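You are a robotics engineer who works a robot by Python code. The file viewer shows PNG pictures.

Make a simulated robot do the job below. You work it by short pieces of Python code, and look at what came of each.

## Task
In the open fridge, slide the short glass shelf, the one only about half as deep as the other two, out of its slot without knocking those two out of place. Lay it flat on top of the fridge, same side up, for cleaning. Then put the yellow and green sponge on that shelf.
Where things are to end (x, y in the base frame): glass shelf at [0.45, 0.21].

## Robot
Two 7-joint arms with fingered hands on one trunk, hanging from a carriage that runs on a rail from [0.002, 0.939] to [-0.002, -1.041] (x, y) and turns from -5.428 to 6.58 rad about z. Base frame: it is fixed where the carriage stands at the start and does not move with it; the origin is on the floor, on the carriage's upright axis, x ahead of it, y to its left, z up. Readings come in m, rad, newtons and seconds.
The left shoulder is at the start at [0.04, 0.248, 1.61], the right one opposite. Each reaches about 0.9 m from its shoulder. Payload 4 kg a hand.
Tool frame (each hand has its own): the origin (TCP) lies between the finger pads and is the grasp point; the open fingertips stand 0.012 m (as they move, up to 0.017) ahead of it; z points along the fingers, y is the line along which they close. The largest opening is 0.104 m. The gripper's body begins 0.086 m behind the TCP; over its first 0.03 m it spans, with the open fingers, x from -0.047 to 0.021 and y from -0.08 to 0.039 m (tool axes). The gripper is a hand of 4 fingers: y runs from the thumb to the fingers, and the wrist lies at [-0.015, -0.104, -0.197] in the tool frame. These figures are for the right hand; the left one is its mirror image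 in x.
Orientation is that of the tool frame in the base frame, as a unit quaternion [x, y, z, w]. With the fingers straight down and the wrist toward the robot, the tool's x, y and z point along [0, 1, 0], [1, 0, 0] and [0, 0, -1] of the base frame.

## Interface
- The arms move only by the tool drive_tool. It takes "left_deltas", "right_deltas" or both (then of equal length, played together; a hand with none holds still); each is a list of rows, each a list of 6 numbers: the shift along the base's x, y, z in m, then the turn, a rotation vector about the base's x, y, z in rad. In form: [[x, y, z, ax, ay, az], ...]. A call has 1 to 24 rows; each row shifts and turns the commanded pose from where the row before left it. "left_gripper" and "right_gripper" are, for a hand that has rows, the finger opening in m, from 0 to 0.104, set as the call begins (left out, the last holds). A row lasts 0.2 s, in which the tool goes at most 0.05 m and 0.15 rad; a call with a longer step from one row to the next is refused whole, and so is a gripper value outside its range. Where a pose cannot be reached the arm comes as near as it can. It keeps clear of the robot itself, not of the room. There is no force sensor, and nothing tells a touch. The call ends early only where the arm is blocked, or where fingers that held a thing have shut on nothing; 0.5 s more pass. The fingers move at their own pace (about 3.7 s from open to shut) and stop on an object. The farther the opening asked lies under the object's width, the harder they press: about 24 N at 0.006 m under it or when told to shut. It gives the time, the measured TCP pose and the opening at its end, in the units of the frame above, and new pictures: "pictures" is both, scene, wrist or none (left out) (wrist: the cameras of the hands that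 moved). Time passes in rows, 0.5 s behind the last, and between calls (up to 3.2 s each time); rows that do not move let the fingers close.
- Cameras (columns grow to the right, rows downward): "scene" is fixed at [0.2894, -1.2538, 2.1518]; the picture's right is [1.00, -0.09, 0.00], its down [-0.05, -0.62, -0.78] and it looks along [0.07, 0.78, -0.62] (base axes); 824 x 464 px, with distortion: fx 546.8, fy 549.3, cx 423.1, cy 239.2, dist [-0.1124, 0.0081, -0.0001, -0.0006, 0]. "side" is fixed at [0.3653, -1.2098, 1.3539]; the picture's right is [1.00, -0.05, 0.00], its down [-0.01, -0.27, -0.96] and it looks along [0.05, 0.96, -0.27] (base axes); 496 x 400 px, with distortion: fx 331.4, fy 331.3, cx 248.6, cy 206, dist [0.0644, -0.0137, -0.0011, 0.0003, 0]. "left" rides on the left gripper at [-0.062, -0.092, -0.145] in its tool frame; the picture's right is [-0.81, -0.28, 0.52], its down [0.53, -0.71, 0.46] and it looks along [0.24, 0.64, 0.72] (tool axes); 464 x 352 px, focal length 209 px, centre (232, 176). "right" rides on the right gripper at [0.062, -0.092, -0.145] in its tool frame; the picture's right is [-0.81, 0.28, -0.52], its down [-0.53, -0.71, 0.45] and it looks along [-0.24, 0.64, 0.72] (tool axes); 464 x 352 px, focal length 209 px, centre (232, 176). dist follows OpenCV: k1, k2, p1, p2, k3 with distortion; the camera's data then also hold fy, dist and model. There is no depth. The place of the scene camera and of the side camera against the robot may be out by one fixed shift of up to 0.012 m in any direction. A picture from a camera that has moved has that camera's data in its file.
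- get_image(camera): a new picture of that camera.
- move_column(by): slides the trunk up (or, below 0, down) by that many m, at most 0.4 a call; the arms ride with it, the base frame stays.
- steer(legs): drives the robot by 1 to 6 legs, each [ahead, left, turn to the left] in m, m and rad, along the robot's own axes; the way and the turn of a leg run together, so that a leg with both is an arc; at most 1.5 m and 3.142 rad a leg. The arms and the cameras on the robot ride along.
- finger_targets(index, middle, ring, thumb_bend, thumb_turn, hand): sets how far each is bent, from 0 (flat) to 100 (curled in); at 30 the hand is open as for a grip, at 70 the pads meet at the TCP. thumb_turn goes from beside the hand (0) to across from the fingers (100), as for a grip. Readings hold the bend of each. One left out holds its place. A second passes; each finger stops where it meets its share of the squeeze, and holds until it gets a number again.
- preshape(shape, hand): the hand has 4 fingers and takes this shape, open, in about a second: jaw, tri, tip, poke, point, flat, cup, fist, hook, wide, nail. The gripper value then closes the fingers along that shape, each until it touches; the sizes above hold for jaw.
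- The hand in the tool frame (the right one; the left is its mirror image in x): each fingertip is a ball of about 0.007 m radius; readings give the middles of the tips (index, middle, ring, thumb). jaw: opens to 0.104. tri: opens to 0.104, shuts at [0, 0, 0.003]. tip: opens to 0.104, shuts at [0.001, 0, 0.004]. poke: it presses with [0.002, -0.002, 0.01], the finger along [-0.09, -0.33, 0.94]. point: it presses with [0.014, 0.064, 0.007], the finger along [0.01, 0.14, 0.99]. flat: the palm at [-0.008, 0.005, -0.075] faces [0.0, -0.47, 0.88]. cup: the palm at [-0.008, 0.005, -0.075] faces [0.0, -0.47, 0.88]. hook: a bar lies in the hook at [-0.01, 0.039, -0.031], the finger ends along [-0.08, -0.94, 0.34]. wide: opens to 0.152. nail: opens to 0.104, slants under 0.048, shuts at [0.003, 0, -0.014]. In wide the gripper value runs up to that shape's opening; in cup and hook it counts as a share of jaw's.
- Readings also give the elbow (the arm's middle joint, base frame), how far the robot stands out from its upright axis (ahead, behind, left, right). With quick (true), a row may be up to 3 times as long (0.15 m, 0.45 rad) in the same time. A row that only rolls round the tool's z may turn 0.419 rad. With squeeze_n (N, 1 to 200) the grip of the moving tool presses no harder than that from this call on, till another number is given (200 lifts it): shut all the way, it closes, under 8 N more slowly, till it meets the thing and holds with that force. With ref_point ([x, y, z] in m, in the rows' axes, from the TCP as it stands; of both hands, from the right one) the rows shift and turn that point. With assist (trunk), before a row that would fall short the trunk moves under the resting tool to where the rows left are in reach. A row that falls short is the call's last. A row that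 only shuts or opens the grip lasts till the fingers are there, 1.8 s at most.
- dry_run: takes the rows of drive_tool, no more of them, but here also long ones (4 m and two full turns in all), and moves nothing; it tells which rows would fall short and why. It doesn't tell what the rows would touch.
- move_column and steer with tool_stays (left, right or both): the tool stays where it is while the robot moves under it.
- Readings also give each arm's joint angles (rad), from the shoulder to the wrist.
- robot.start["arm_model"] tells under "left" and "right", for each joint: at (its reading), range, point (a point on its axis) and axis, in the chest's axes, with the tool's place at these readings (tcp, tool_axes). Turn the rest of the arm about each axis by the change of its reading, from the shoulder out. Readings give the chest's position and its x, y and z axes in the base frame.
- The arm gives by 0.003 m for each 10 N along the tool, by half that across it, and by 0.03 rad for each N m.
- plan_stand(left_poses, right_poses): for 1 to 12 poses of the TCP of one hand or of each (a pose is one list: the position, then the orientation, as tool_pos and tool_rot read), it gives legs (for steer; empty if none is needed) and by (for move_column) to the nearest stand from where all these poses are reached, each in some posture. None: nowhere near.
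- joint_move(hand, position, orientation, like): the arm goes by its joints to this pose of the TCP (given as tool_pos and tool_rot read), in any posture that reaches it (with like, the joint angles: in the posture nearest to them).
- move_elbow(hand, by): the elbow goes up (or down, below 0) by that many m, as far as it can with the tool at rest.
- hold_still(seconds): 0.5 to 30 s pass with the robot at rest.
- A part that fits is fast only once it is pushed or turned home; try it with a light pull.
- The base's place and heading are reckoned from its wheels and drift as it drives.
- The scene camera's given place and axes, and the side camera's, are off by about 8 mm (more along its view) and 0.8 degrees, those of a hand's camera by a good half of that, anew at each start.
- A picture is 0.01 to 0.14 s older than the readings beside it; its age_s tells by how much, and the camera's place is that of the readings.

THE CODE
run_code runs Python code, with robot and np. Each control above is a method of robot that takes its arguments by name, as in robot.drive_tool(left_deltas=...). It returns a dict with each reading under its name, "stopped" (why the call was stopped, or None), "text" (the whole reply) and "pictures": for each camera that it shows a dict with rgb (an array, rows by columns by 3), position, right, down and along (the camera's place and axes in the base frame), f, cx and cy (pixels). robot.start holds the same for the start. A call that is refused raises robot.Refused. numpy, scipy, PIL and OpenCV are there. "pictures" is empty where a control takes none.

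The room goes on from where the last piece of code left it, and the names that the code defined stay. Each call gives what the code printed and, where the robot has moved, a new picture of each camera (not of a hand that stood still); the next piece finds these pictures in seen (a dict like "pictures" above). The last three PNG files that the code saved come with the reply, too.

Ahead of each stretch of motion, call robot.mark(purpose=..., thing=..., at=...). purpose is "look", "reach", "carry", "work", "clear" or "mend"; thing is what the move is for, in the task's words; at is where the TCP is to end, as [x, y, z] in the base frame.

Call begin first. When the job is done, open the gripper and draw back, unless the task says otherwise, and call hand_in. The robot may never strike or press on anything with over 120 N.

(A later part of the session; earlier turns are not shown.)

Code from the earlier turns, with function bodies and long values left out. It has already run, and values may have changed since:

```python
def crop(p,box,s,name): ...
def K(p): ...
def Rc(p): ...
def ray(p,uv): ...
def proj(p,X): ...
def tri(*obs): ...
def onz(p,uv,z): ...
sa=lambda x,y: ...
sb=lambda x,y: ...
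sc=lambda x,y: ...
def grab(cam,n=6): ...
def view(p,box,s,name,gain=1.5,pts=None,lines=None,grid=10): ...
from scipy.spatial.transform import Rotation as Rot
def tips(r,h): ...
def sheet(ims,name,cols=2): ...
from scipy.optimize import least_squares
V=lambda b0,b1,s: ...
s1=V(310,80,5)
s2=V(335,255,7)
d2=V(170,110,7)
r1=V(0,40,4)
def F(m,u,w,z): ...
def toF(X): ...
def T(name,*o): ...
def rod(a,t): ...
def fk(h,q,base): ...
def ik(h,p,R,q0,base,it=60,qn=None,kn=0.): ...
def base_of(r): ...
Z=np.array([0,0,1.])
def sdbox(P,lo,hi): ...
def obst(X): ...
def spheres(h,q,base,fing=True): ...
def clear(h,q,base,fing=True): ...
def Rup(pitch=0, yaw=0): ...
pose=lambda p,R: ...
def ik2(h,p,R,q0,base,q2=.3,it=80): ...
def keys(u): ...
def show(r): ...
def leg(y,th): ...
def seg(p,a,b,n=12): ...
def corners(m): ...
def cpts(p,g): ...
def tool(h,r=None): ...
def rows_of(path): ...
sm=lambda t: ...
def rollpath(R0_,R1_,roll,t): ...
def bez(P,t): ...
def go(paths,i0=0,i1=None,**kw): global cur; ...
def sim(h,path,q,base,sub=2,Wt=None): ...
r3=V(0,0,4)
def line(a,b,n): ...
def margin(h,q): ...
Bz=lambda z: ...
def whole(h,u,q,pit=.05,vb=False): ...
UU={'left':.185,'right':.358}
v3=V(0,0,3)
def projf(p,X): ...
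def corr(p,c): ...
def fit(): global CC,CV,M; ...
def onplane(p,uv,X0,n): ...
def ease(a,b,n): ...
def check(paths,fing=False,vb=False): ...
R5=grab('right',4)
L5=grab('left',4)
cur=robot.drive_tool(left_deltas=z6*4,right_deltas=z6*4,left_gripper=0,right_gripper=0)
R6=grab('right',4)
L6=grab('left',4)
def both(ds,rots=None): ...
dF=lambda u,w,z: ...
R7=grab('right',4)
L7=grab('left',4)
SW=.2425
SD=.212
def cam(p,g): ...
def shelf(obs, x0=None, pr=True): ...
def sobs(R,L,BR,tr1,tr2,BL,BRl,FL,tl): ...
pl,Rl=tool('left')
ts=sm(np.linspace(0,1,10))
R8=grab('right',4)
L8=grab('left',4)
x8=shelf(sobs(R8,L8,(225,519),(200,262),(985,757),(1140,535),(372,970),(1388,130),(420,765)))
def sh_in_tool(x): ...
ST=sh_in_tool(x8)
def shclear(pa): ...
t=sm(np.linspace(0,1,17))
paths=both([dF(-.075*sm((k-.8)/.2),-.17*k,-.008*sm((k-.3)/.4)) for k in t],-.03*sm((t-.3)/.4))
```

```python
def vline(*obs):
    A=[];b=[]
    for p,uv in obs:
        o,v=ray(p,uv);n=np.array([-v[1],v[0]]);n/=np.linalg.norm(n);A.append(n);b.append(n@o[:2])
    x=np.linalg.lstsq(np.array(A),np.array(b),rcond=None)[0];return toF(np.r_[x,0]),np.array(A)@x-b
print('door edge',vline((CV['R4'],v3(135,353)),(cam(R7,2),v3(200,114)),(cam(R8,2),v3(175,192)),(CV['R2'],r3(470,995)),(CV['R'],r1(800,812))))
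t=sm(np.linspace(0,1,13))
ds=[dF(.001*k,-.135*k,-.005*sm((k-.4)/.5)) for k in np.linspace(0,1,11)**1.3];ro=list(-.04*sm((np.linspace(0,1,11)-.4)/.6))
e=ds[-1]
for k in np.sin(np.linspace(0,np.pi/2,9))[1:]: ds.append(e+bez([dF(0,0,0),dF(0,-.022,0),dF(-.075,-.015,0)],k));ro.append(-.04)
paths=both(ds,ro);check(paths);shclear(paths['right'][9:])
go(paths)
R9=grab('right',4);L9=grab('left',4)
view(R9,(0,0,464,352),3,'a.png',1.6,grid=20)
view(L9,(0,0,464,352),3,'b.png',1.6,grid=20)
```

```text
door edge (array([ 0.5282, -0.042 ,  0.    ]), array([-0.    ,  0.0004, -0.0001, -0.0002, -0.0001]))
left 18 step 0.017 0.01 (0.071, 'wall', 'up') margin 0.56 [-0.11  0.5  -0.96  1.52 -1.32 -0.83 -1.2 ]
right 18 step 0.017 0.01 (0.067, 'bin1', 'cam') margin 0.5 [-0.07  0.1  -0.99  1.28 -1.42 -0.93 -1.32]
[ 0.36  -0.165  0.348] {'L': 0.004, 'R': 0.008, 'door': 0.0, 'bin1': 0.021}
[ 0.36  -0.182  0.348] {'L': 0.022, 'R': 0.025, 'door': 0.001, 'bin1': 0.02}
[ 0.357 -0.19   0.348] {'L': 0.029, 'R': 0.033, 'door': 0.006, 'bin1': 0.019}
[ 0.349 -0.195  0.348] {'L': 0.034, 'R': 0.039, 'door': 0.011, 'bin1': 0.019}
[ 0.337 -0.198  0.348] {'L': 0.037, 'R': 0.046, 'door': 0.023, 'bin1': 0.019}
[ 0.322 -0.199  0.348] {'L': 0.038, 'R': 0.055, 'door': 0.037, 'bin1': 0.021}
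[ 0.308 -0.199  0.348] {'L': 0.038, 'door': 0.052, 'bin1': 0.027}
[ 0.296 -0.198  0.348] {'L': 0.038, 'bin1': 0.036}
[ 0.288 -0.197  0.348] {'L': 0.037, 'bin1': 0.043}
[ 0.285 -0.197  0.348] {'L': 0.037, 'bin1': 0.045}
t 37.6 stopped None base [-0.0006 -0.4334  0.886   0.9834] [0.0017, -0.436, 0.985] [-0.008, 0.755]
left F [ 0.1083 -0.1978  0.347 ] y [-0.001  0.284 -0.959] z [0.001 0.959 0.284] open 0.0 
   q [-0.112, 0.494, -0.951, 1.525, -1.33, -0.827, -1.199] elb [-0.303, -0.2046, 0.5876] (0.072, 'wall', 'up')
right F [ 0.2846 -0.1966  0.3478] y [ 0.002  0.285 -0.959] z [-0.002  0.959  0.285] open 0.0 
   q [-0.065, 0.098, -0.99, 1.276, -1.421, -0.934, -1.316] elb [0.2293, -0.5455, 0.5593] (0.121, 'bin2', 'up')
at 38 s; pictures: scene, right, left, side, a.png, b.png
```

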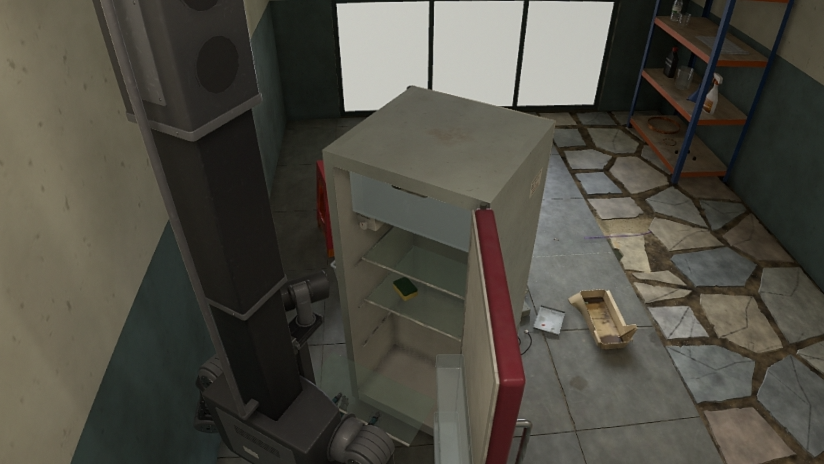

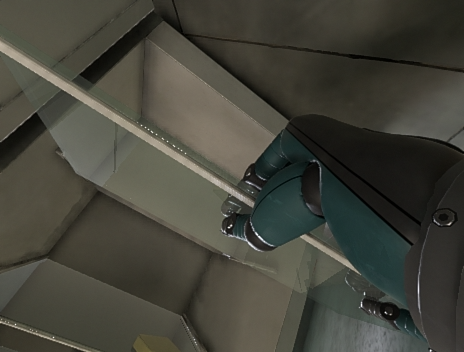

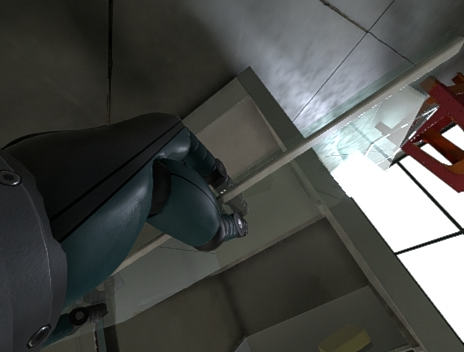

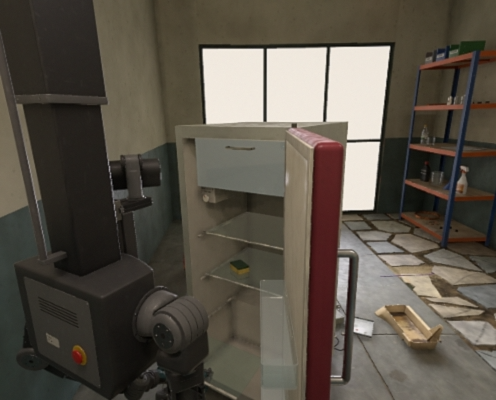

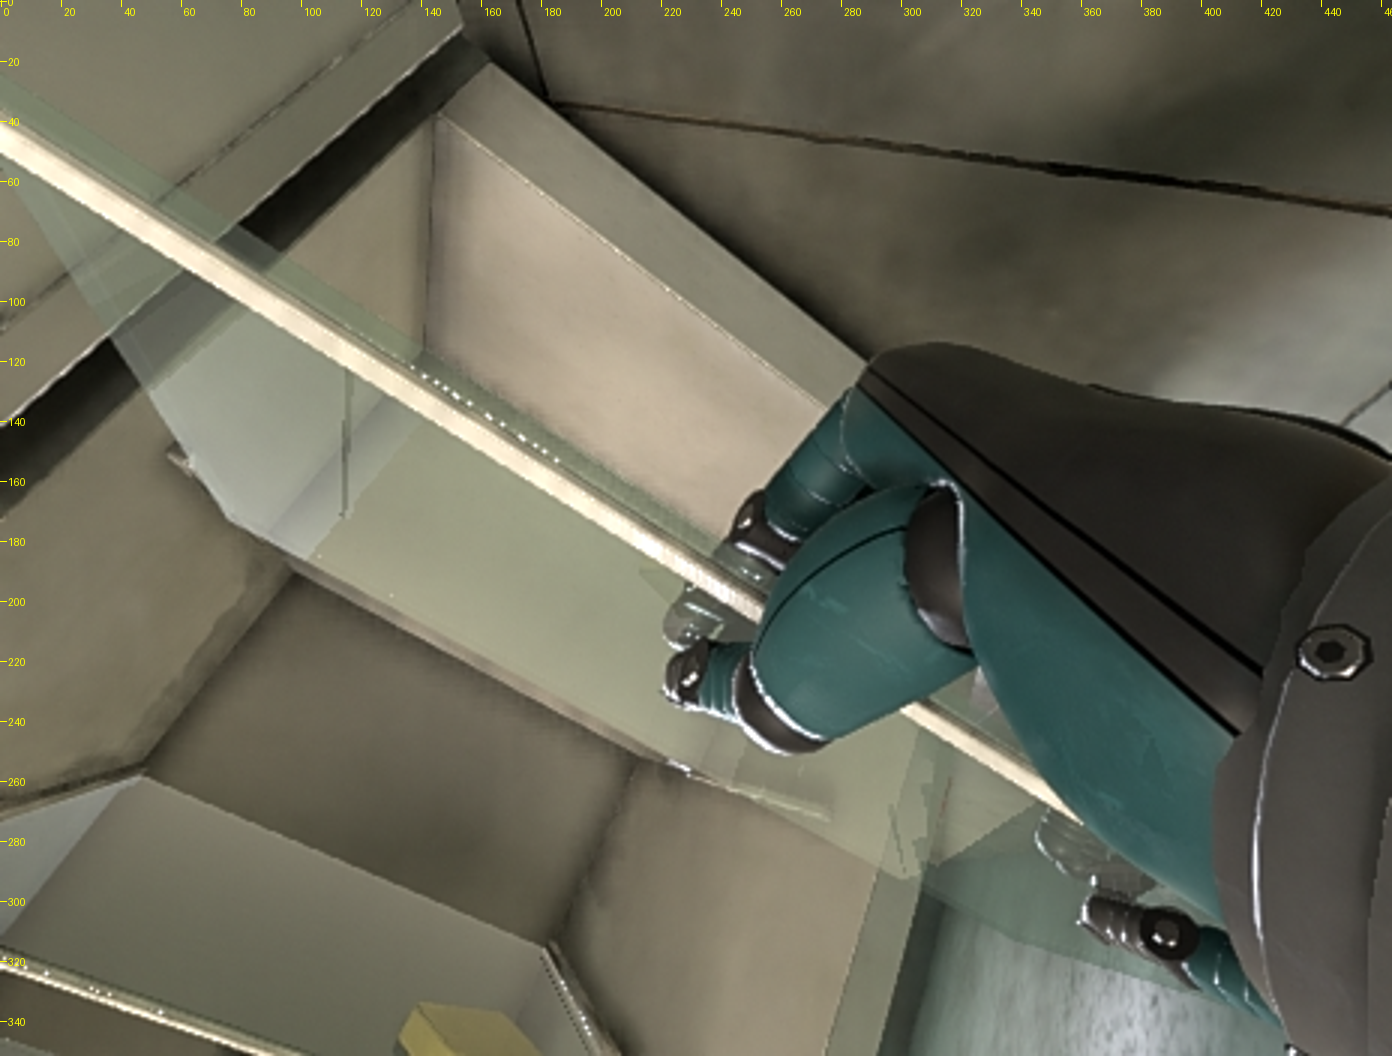

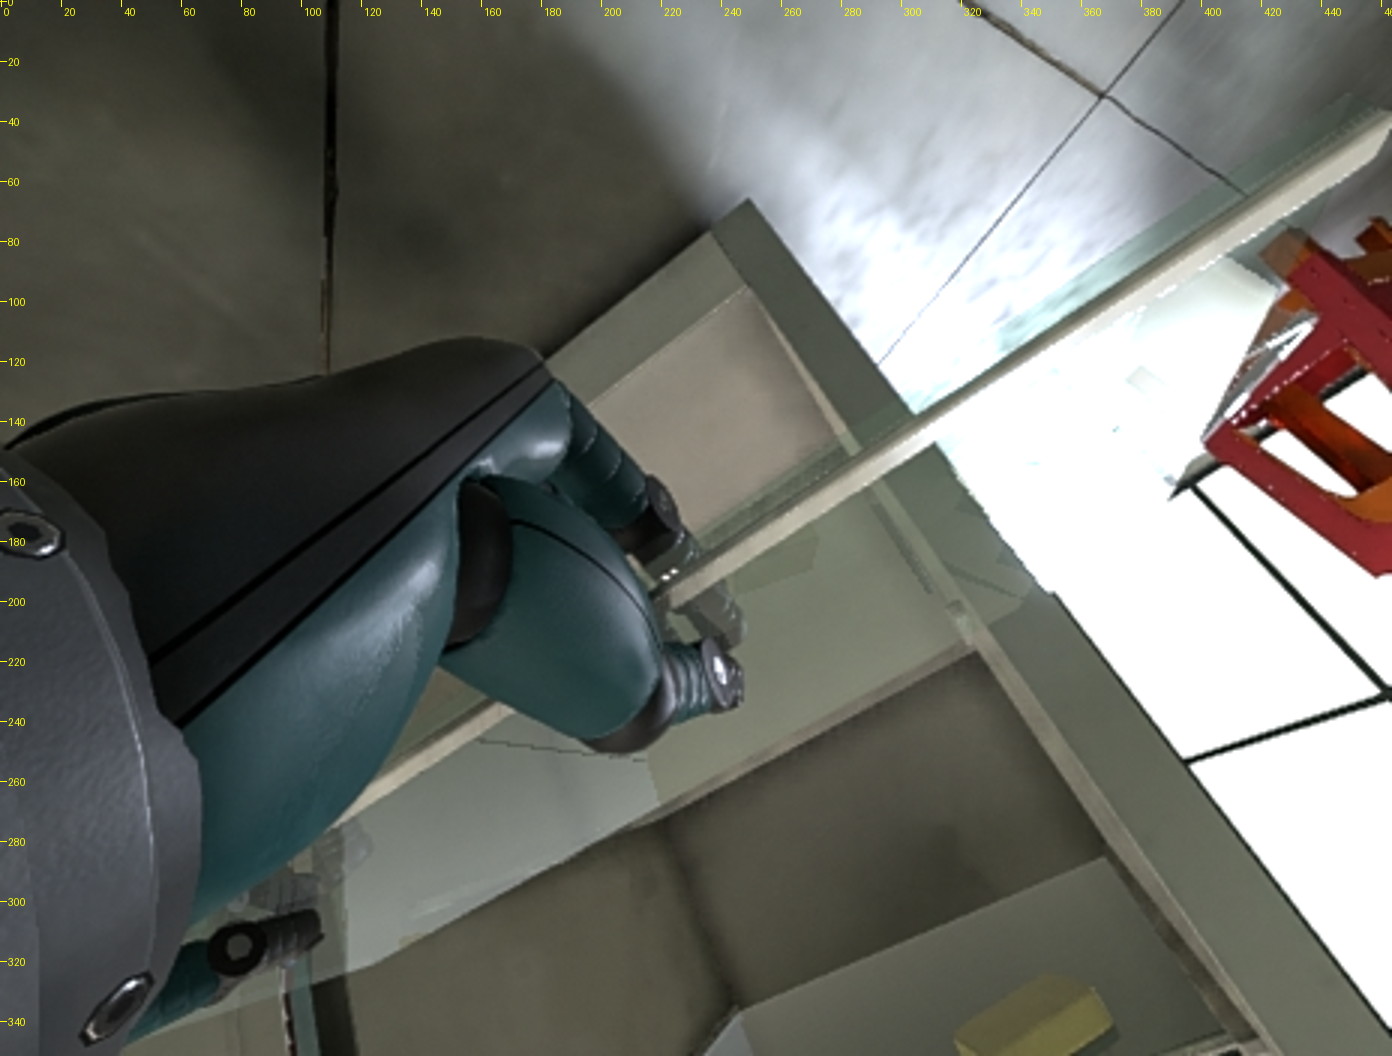

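```python
p,R=tool('right');mn={}
for dz in np.linspace(0,.75,40):
    for k,v in obst(p+dz*Z+ST@R.T).items(): mn[k]=min(mn.get(k,9),round(float(v.min()),3))
print(mn,[min(clear(h,cur[h+'_joint angles'],Bz(z)) for z in np.linspace(1.64,.88,30)) for h in UU])
assert min(mn.values())>.03
robot.mark(purpose='carry',thing='short glass shelf',at=[float(v) for v in F(M,UU['right'],-.03,1.302)])
cur=robot.move_column(by=.4);show(cur)
if cur['stopped'] is None:
    cur=robot.move_column(by=.35);show(cur)
Ra=grab('right',4);La=grab('left',4)
view(Ra,(0,0,464,352),3,'a.png',1.6,grid=20)
view(La,(0,0,464,352),3,'b.png',1.3,grid=20)
```

```text
{'wall': 0.383, 'sock': 0.334, 'L': 0.036, 'R': 0.084, 'top': 0.139, 'bot': 0.265, 'frz': 0.101, 's1': 0.126, 's2': 0.126, 'door': 0.075, 'bin1': 0.04, 'bin2': 0.04} [(0.071, 'wall', 'up'), (0.12, 'bin2', 'up')]
t 43.2 stopped None base [-0.002  -0.4358  1.2858  0.9834] [0.0017, -0.4359, 0.985] [-0.408, 0.355]
left F [ 0.1094 -0.197   0.7458] y [ 0.002  0.285 -0.959] z [0.001 0.959 0.285] open 0.0 
   q [-0.119, 0.489, -0.942, 1.524, -1.34, -0.819, -1.196] elb [-0.3032, -0.2049, 0.9871] (0.07, 'wall', 'up')
right F [ 0.2833 -0.1954  0.7469] y [ 0.003  0.285 -0.958] z [-0.001  0.958  0.285] open 0.0 
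   q [-0.059, 0.099, -0.998, 1.274, -1.412, -0.941, -1.316] elb [0.2319, -0.5429, 0.9617] (0.184, 'bin2', 'up')
t 47.8 stopped None base [-0.0013 -0.4347  1.6362  0.9834] [0.0017, -0.4359, 0.985] [-0.758, 0.005]
left F [ 0.1096 -0.1973  1.0954] y [ 0.002  0.285 -0.959] z [0.001 0.959 0.285] open 0.0 
   q [-0.115, 0.489, -0.944, 1.52, -1.34, -0.82, -1.194] elb [-0.3029, -0.2053, 1.3374] (0.072, 'wall', 'up')
right F [ 0.284  -0.1947  1.096 ] y [ 0.004  0.284 -0.959] z [-0.     0.959  0.284] open 0.0 
   q [-0.058, 0.098, -0.998, 1.272, -1.412, -0.939, -1.316] elb [0.2308, -0.543, 1.3097] (0.201, 'door', 'up')
at 48 s; pictures: scene, right, left, side, a.png, b.png
```

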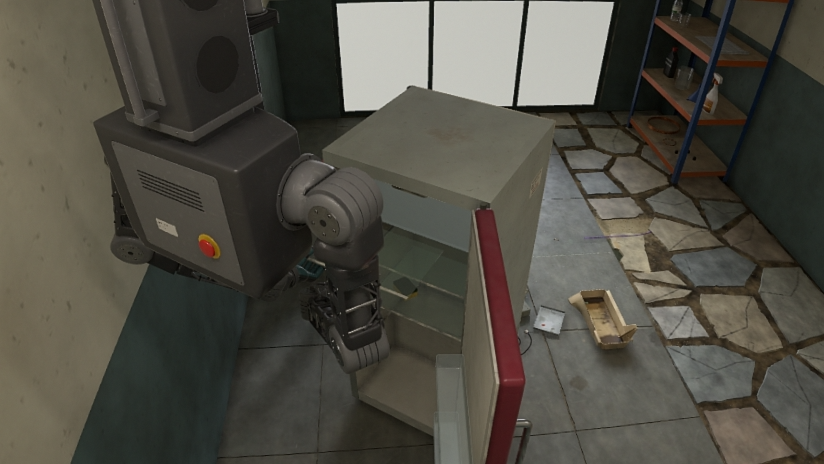

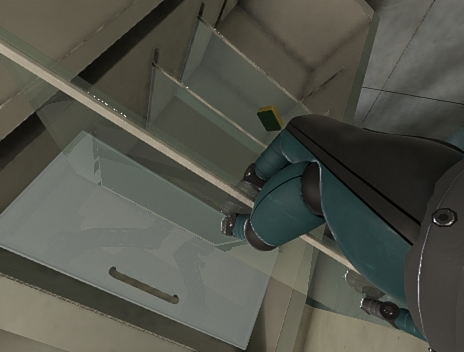

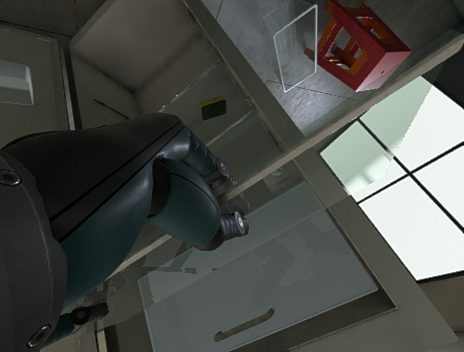

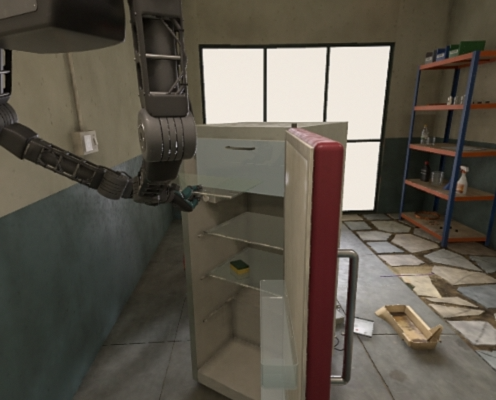

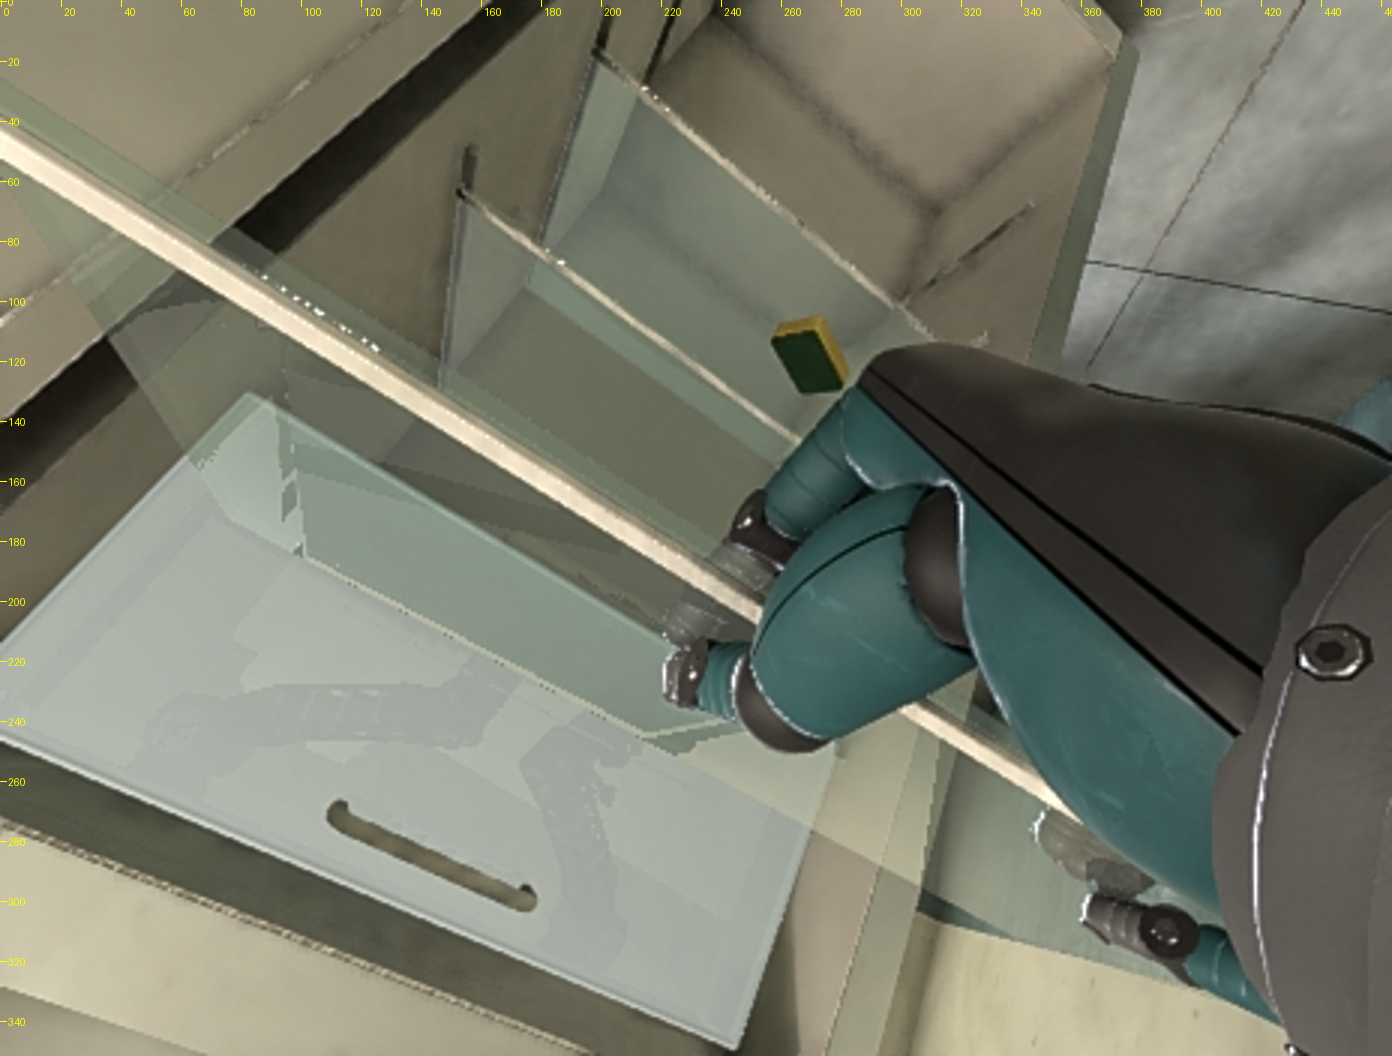

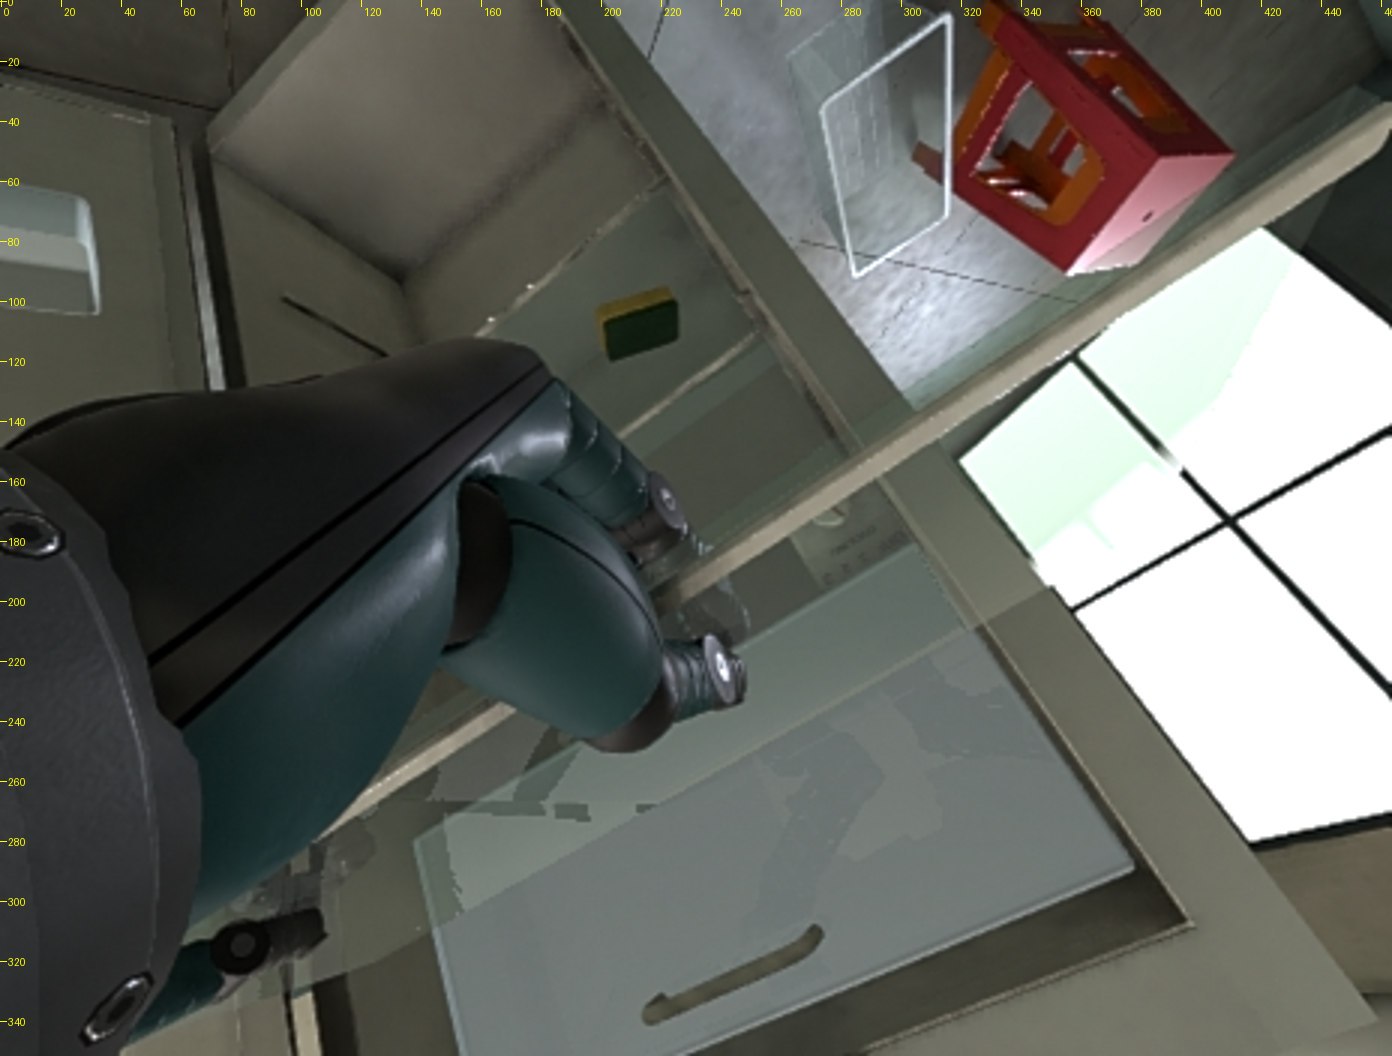

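```python
TG=toF(np.array([.45,.21,1.3]));print('target',TG)
T('hinge pin',(CV['S'],s1(868,622)),(CV['D'],d2(870,92)))
f0=toF(tool('right')[0]);e=np.array([.358,-.03,1.322])-f0
t=sm(np.linspace(0,1,23))
ds=[bez([dF(0,0,0),dF(.04,0,.12),dF(.05,-.005,.25),dF(.06,.01,.29),dF(*e)],k) for k in t]
paths=both(ds,-.06*sm((t-.7)/.3));check(paths,fing=False,vb=True);shclear(paths['right'])
print(robot.dry_run(left_deltas=rows_of(paths['left']),right_deltas=rows_of(paths['right']))['text'])
```

```text
target [0.2835 0.1669 1.3   ]
hinge pin [ 0.5613 -0.1103  1.3141] F [ 0.5573 -0.0331  1.3141] [0.0005, 0.0005]
left 22 step 0.027 0.015 (0.046, 'wall', 'up') margin 0.29 [ 0.24  0.32 -0.8   1.85 -0.51 -1.03 -2.12]
    [ 0.11  -0.197  1.095] [-0.12  0.49 -0.94  1.52 -1.34 -0.82 -1.19] (0.072, 'wall', 'up')
    [ 0.111 -0.197  1.098] [-0.12  0.49 -0.94  1.53 -1.33 -0.82 -1.2 ] (0.071, 'wall', 'up')
    [ 0.113 -0.197  1.107] [-0.13  0.5  -0.94  1.56 -1.31 -0.83 -1.24] (0.068, 'wall', 'up')
    [ 0.117 -0.197  1.12 ] [-0.14  0.51 -0.93  1.62 -1.28 -0.83 -1.29] (0.064, 'wall', 'up')
    [ 0.122 -0.198  1.137] [-0.15  0.52 -0.92  1.68 -1.24 -0.85 -1.36] (0.059, 'wall', 'up')
    [ 0.128 -0.198  1.159] [-0.16  0.53 -0.91  1.76 -1.19 -0.87 -1.43] (0.054, 'wall', 'up')
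    [ 0.133 -0.198  1.183] [-0.17  0.54 -0.9   1.84 -1.13 -0.89 -1.52] (0.05, 'wall', 'up')
    [ 0.139 -0.197  1.208] [-0.18  0.55 -0.9   1.93 -1.08 -0.92 -1.6 ] (0.047, 'wall', 'up')
    [ 0.144 -0.197  1.235] [-0.18  0.56 -0.89  2.01 -1.02 -0.96 -1.68] (0.046, 'wall', 'up')
    [ 0.149 -0.195  1.261] [-0.17  0.56 -0.89  2.08 -0.97 -0.99 -1.76] (0.046, 'wall', 'up')
    [ 0.154 -0.192  1.285] [-0.16  0.55 -0.88  2.14 -0.92 -1.03 -1.83] (0.049, 'wall', 'up')
    [ 0.158 -0.186  1.306] [-0.14  0.54 -0.88  2.18 -0.87 -1.06 -1.9 ] (0.055, 'wall', 'up')
    [ 0.162 -0.179  1.323] [-0.11  0.53 -0.87  2.21 -0.83 -1.09 -1.95] (0.063, 'wall', 'up')
    [ 0.165 -0.168  1.336] [-0.08  0.51 -0.87  2.22 -0.79 -1.11 -2.  ] (0.074, 'wall', 'up')
    [ 0.168 -0.155  1.344] [-0.04  0.49 -0.86  2.21 -0.75 -1.12 -2.03] (0.085, 'wall', 'up')
    [ 0.171 -0.139  1.348] [ 0.    0.46 -0.85  2.18 -0.7  -1.12 -2.06] (0.098, 'wall', 'up')
    [ 0.174 -0.12   1.348] [ 0.05  0.43 -0.83  2.14 -0.65 -1.12 -2.09] (0.113, 'wall', 'up')
    [ 0.177 -0.101  1.344] [ 0.1   0.41 -0.82  2.09 -0.6  -1.11 -2.11] (0.127, 'wall', 'up')
    [ 0.179 -0.08   1.339] [ 0.14  0.38 -0.81  2.03 -0.56 -1.1  -2.12] (0.141, 'top', 'palm')
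    [ 0.181 -0.062  1.333] [ 0.18  0.36 -0.8   1.96 -0.54 -1.07 -2.13] (0.122, 'top', 'palm')
    [ 0.182 -0.047  1.327] [ 0.21  0.34 -0.8   1.91 -0.52 -1.05 -2.13] (0.107, 'top', 'palm')
    [ 0.183 -0.036  1.323] [ 0.23  0.33 -0.8   1.87 -0.52 -1.03 -2.12] (0.097, 'top', 'palm')
    [ 0.184 -0.033  1.321] [ 0.24  0.32 -0.8   1.85 -0.51 -1.03 -2.12] (0.093, 'top', 'palm')
right 22 step 0.027 0.015 (0.09, 'top', 'palm') margin 0.37 [ 0.15  0.22 -0.69  1.85 -0.58 -1.   -2.22]
    [ 0.284 -0.195  1.096] [-0.06  0.1  -1.    1.27 -1.41 -0.94 -1.32] (0.201, 'door', 'up')
    [ 0.285 -0.195  1.099] [-0.06  0.1  -1.    1.28 -1.41 -0.94 -1.32] (0.201, 'door', 'up')
    [ 0.288 -0.195  1.107] [-0.07  0.12 -0.99  1.32 -1.39 -0.94 -1.35] (0.198, 'door', 'up')
    [ 0.292 -0.195  1.12 ] [-0.09  0.14 -0.98  1.39 -1.37 -0.94 -1.41] (0.194, 'door', 'up')
    [ 0.297 -0.195  1.138] [-0.11  0.17 -0.96  1.48 -1.33 -0.94 -1.47] (0.19, 'door', 'up')
    [ 0.302 -0.195  1.159] [-0.14  0.19 -0.95  1.58 -1.29 -0.94 -1.54] (0.185, 'door', 'up')
    [ 0.308 -0.195  1.183] [-0.16  0.22 -0.93  1.68 -1.25 -0.95 -1.63] (0.18, 'door', 'up')
    [ 0.314 -0.195  1.209] [-0.18  0.25 -0.92  1.78 -1.2  -0.97 -1.71] (0.176, 'door', 'up')
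    [ 0.319 -0.194  1.236] [-0.19  0.27 -0.91  1.87 -1.15 -0.99 -1.79] (0.172, 'door', 'up')
    [ 0.324 -0.192  1.261] [-0.2   0.28 -0.9   1.96 -1.1  -1.01 -1.87] (0.169, 'door', 'up')
    [ 0.328 -0.189  1.285] [-0.2   0.29 -0.88  2.03 -1.05 -1.04 -1.94] (0.166, 'door', 'up')
    [ 0.332 -0.184  1.306] [-0.19  0.29 -0.87  2.09 -1.   -1.06 -2.01] (0.163, 'door', 'up')
    [ 0.336 -0.176  1.324] [-0.17  0.29 -0.86  2.12 -0.95 -1.08 -2.06] (0.161, 'door', 'up')
    [ 0.339 -0.166  1.337] [-0.14  0.29 -0.84  2.14 -0.91 -1.09 -2.11] (0.157, 'door', 'up')
    [ 0.343 -0.153  1.345] [-0.11  0.28 -0.82  2.15 -0.86 -1.09 -2.14] (0.153, 'door', 'up')
    [ 0.346 -0.136  1.349] [-0.08  0.27 -0.79  2.13 -0.81 -1.09 -2.17] (0.149, 'door', 'up')
    [ 0.348 -0.118  1.348] [-0.04  0.26 -0.77  2.1  -0.75 -1.09 -2.2 ] (0.145, 'door', 'up')
    [ 0.351 -0.098  1.345] [ 0.01  0.25 -0.74  2.06 -0.69 -1.08 -2.22] (0.141, 'door', 'up')
    [ 0.353 -0.078  1.34 ] [ 0.05  0.24 -0.72  2.   -0.65 -1.07 -2.23] (0.136, 'door', 'up')
    [ 0.355 -0.059  1.333] [ 0.09  0.23 -0.71  1.95 -0.61 -1.04 -2.23] (0.119, 'top', 'palm')
    [ 0.357 -0.044  1.328] [ 0.12  0.22 -0.69  1.9  -0.59 -1.02 -2.23] (0.104, 'top', 'palm')
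    [ 0.358 -0.034  1.324] [ 0.14  0.22 -0.69  1.86 -0.58 -1.   -2.23] (0.094, 'top', 'palm')
    [ 0.358 -0.03   1.322] [ 0.15  0.22 -0.69  1.85 -0.58 -1.   -2.22] (0.09, 'top', 'palm')
[ 0.284 -0.195  1.096] {'L': 0.033}
[ 0.285 -0.195  1.099] {'L': 0.033}
[ 0.288 -0.195  1.107] {'L': 0.033}
[ 0.292 -0.195  1.12 ] {'L': 0.033}
[ 0.297 -0.195  1.138] {'L': 0.033}
[ 0.302 -0.195  1.159] {'L': 0.033, 'door': 0.057}
[ 0.308 -0.195  1.183] {'L': 0.033, 'door': 0.051}
[ 0.314 -0.195  1.209] {'L': 0.033, 'R': 0.059, 'top': 0.042, 'door': 0.045}
[ 0.319 -0.194  1.236] {'L': 0.032, 'R': 0.055, 'top': 0.032, 'door': 0.04}
[ 0.324 -0.192  1.261] {'L': 0.03, 'R': 0.05, 'top': 0.03, 'door': 0.035}
[ 0.328 -0.189  1.285] {'L': 0.027, 'R': 0.045, 'top': 0.027, 'door': 0.032}
[ 0.332 -0.184  1.306] {'L': 0.03, 'R': 0.046, 'top': 0.03, 'door': 0.037}
[ 0.336 -0.176  1.324] {'L': 0.04, 'R': 0.053, 'top': 0.041, 'door': 0.048}
[ 0.339 -0.166  1.337] {'L': 0.051, 'top': 0.051, 'door': 0.058}
[ 0.343 -0.153  1.345] {'L': 0.058, 'top': 0.059}
[ 0.346 -0.136  1.349] {'L': 0.06}
[ 0.348 -0.118  1.348] {'L': 0.057, 'top': 0.057}
[ 0.351 -0.098  1.345] {'L': 0.051, 'R': 0.058, 'top': 0.052, 'frz': 0.053, 'door': 0.057}
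[ 0.353 -0.078  1.34 ] {'L': 0.044, 'R': 0.05, 'top': 0.044, 'frz': 0.046, 'door': 0.049}
[ 0.355 -0.059  1.333] {'L': 0.037, 'R': 0.043, 'top': 0.037, 'frz': 0.038, 'door': 0.042}
[ 0.357 -0.044  1.328] {'L': 0.03, 'R': 0.037, 'top': 0.031, 'frz': 0.031, 'door': 0.036}
[ 0.358 -0.034  1.324] {'L': 0.026, 'R': 0.032, 'top': 0.027, 'frz': 0.027, 'door': 0.032}
[ 0.358 -0.03   1.322] {'L': 0.025, 'R': 0.031, 'top': 0.025, 'frz': 0.026, 'door': 0.03}
every row is in reach
left fingertips at the last pose, as now bent (base frame): [[0.25, 0.112, 1.318], [0.265, 0.102, 1.319], [0.277, 0.088, 1.318], [0.253, 0.104, 1.333]]
right fingertips at the last pose, as now bent (base frame): [[0.406, 0.005, 1.32], [0.392, 0.014, 1.32], [0.377, 0.021, 1.319], [0.398, 0.004, 1.334]]
at 48 s; pictures: scene, side
```

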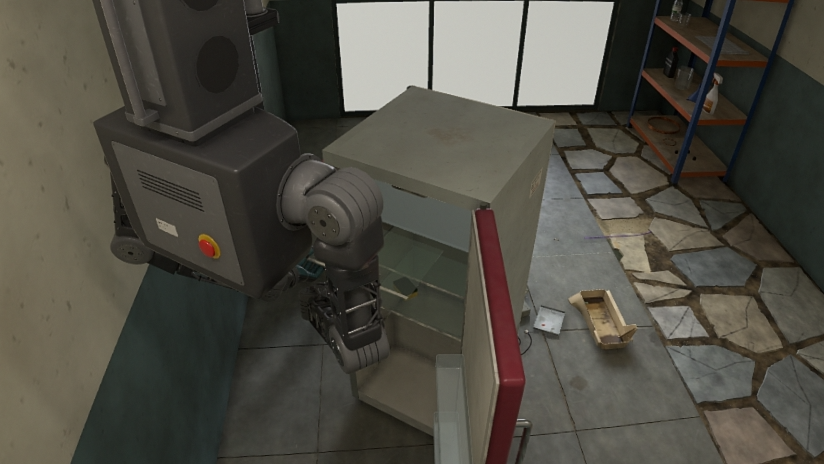

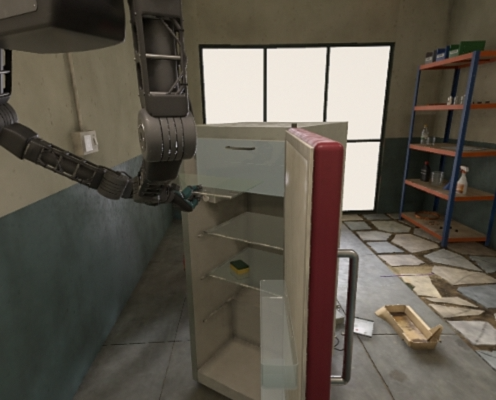

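```python
print(onplane(CV['D'],(72,143),np.array([-.435,0,0]),np.array([1.,0,0])))
go(paths)
Rb=grab('right',4);Lb=grab('left',4);Sb=grab('scene',4)
view(Rb,(0,0,464,352),3,'a.png',1.4,grid=20,pts=proj(cam(Rb,2),[F(M,u,0,M['H']) for u in np.linspace(0,.56,8)]))
view(Lb,(0,0,464,352),3,'b.png',1.3,grid=20,pts=proj(cam(Lb,3),[F(M,u,0,M['H']) for u in np.linspace(0,.56,8)]))
```

```text
[-0.435   0.5318  1.2088]
t 52.7 stopped None base [-0.0014 -0.4348  1.6358  0.9834] [0.0017, -0.436, 0.985] [-0.758, 0.005]
left F [ 0.1833 -0.0325  1.3213] y [ 0.002  0.234 -0.972] z [0.    0.972 0.234] open 0.0 
   q [0.243, 0.326, -0.803, 1.852, -0.52, -1.026, -2.115] elb [-0.1988, -0.1378, 1.3357] (0.006, 'top', 'f')
right F [ 0.3592 -0.0314  1.3241] y [ 0.005  0.233 -0.973] z [-0.003  0.973  0.233] open 0.0 
   q [0.145, 0.22, -0.689, 1.857, -0.59, -0.998, -2.22] elb [0.3093, -0.5115, 1.3205] (0.006, 'top', 'f')
at 53 s; pictures: scene, right, left, side, a.png, b.png
```

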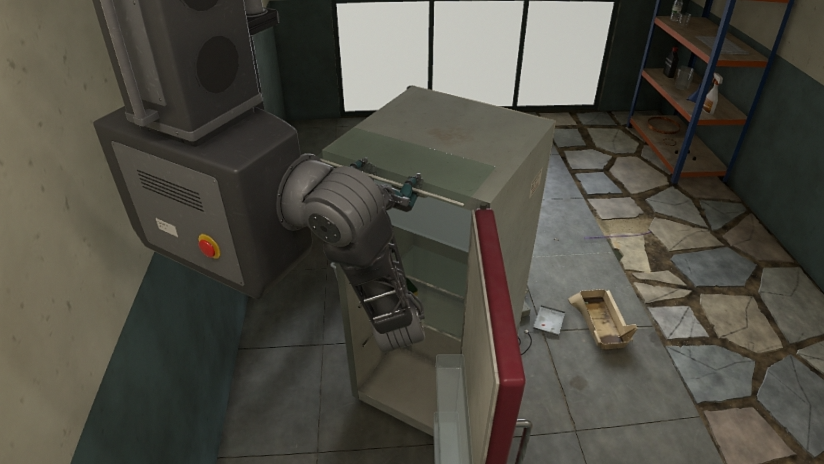

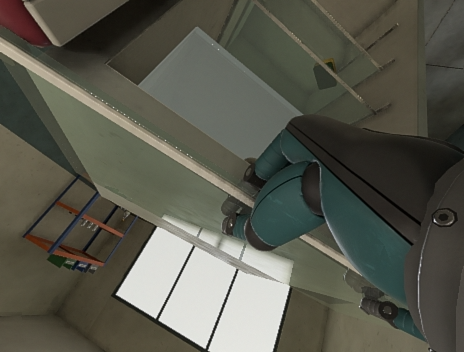

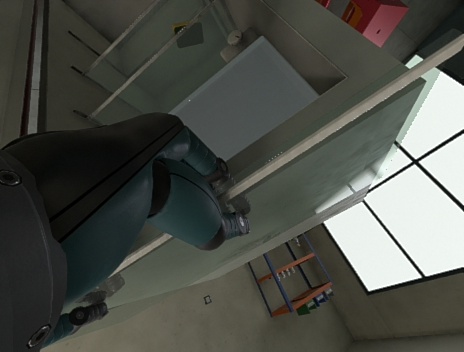

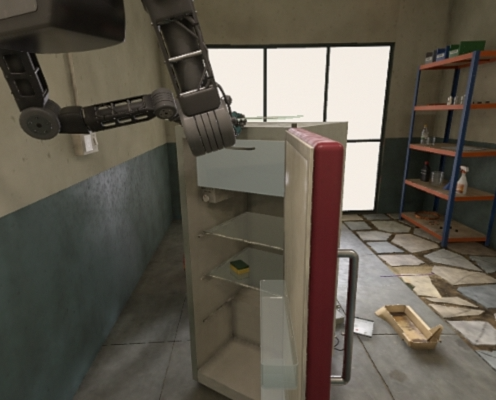

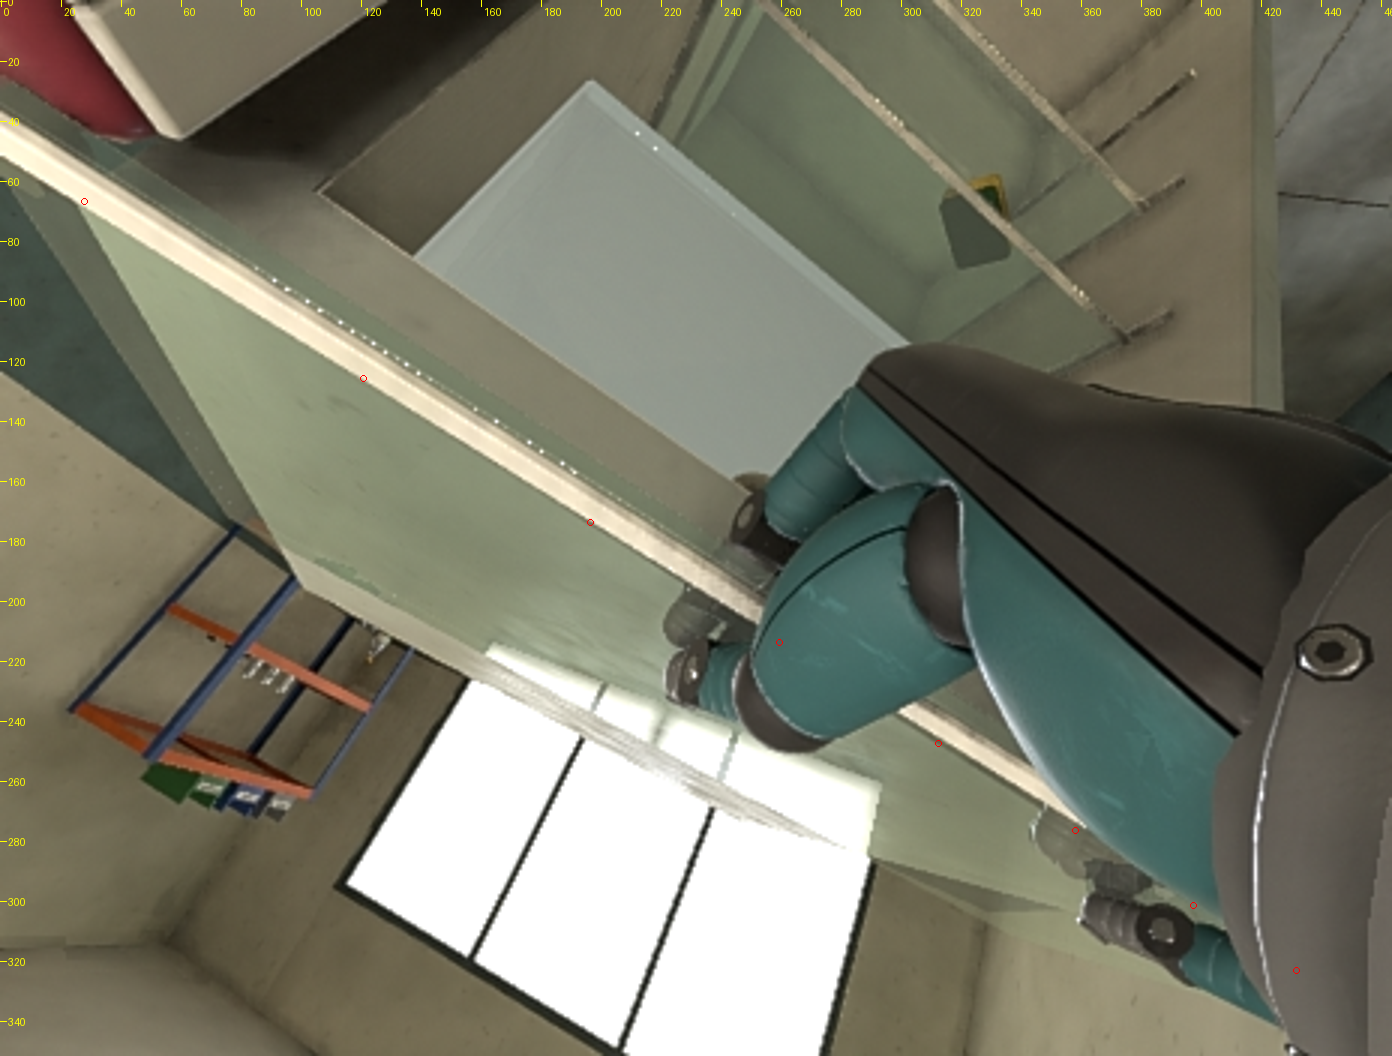

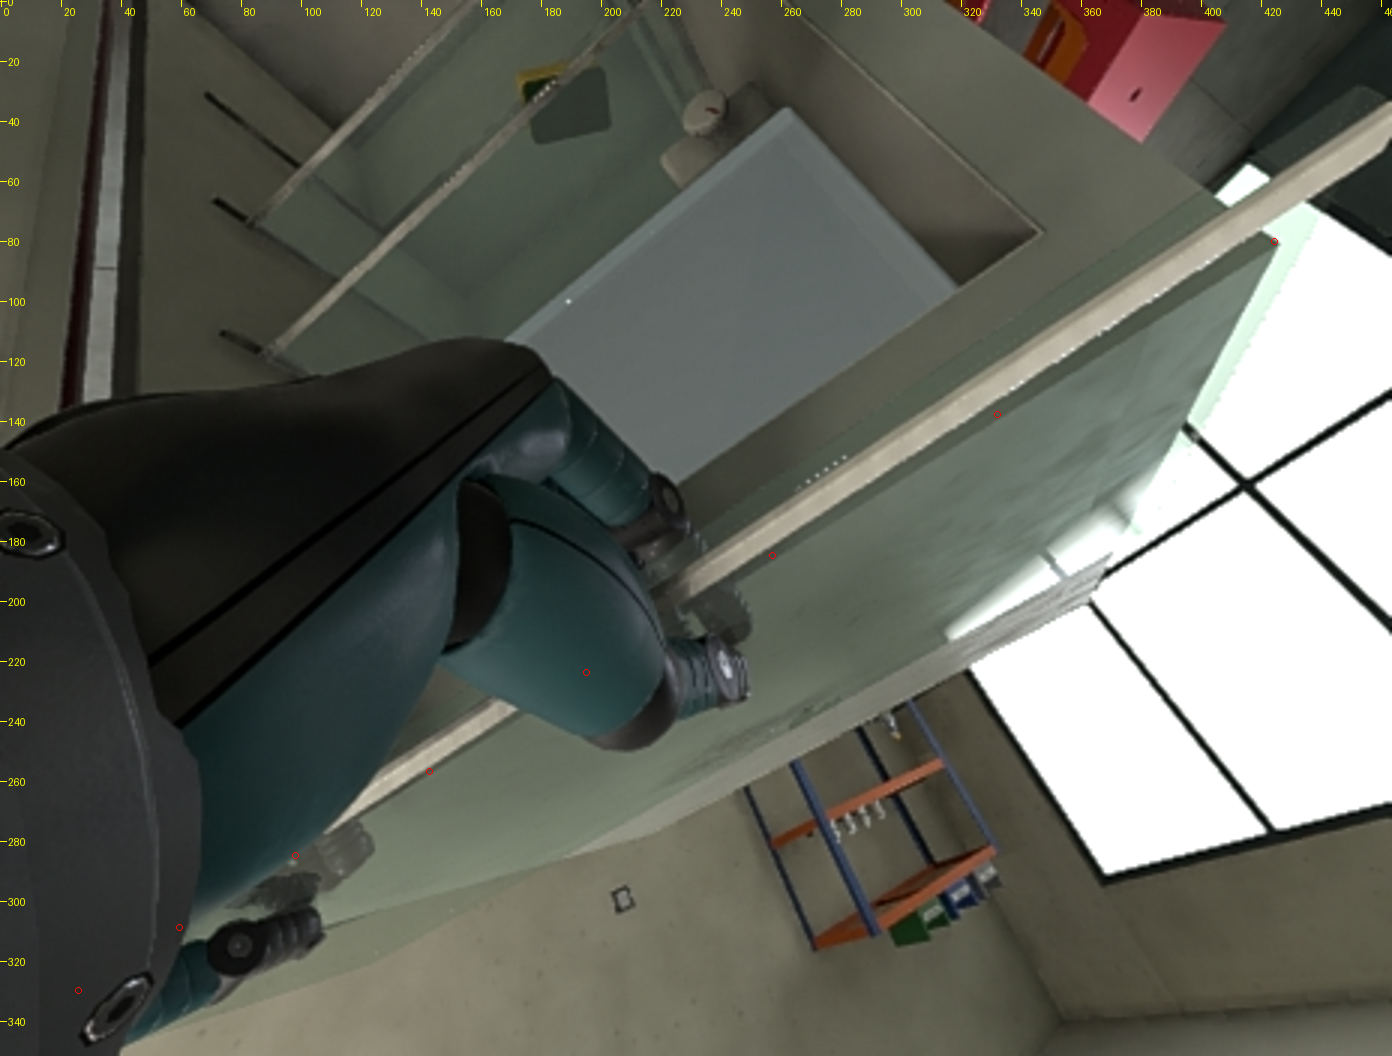

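```python
xb=shelf(sobs(Rb,Lb,(230,521),(200,262),(985,757),(1137,533),(372,965),(1391,130),(420,765)))
t=sm(np.linspace(0,1,8));dw=-.080-xb[1];dp=-xb[3]
print(dw,dp)
assert abs(dw)<.009 and abs(dp)<.05
paths=both([dF(0,dw,-.0235)*k for k in t],dp*t);go(paths)
Rb=grab('right',4);Lb=grab('left',4);Db=grab('side',4)
view(Rb,(0,0,464,352),3,'a.png',1.4,grid=20,pts=proj(cam(Rb,2),[F(M,u,0,M['H']) for u in np.linspace(0,.56,8)]))
view(Lb,(0,0,464,352),3,'b.png',1.3,grid=20,pts=proj(cam(Lb,3),[F(M,u,0,M['H']) for u in np.linspace(0,.56,8)]))
view(Db,(200,90,360,160),7,'c.png',1.0)
```

```text
front mid [ 0.2722 -0.0834  1.3276] pitch,roll,yaw [ 0.0204 -0.0197 -0.0231] back [0.2771 0.1285 1.332 ] centre [0.3606 0.0963 1.3298] front in R tool [-0.0091 -0.0175 -0.0511] rms 0.41
0.0033637526397568146 -0.020350729763610166
t 54.6 stopped None base [-0.0014 -0.4347  1.6358  0.9834] [0.0017, -0.4359, 0.985] [-0.758, 0.005]
left F [ 0.1829 -0.0279  1.3   ] y [-0.     0.218 -0.976] z [0.001 0.976 0.218] open 0.0 
   q [0.241, 0.319, -0.808, 1.796, -0.529, -0.993, -2.089] elb [-0.2005, -0.1413, 1.3364] (0.004, 'top', 'f')
right F [ 0.3578 -0.0286  1.3002] y [ 0.004  0.21  -0.978] z [0.002 0.978 0.21 ] open 0.0 
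   q [0.147, 0.216, -0.693, 1.798, -0.59, -0.967, -2.194] elb [0.3091, -0.5065, 1.3218] (0.005, 'top', 'f')
at 55 s; pictures: scene, right, left, side, a.png, b.png, c.png
```

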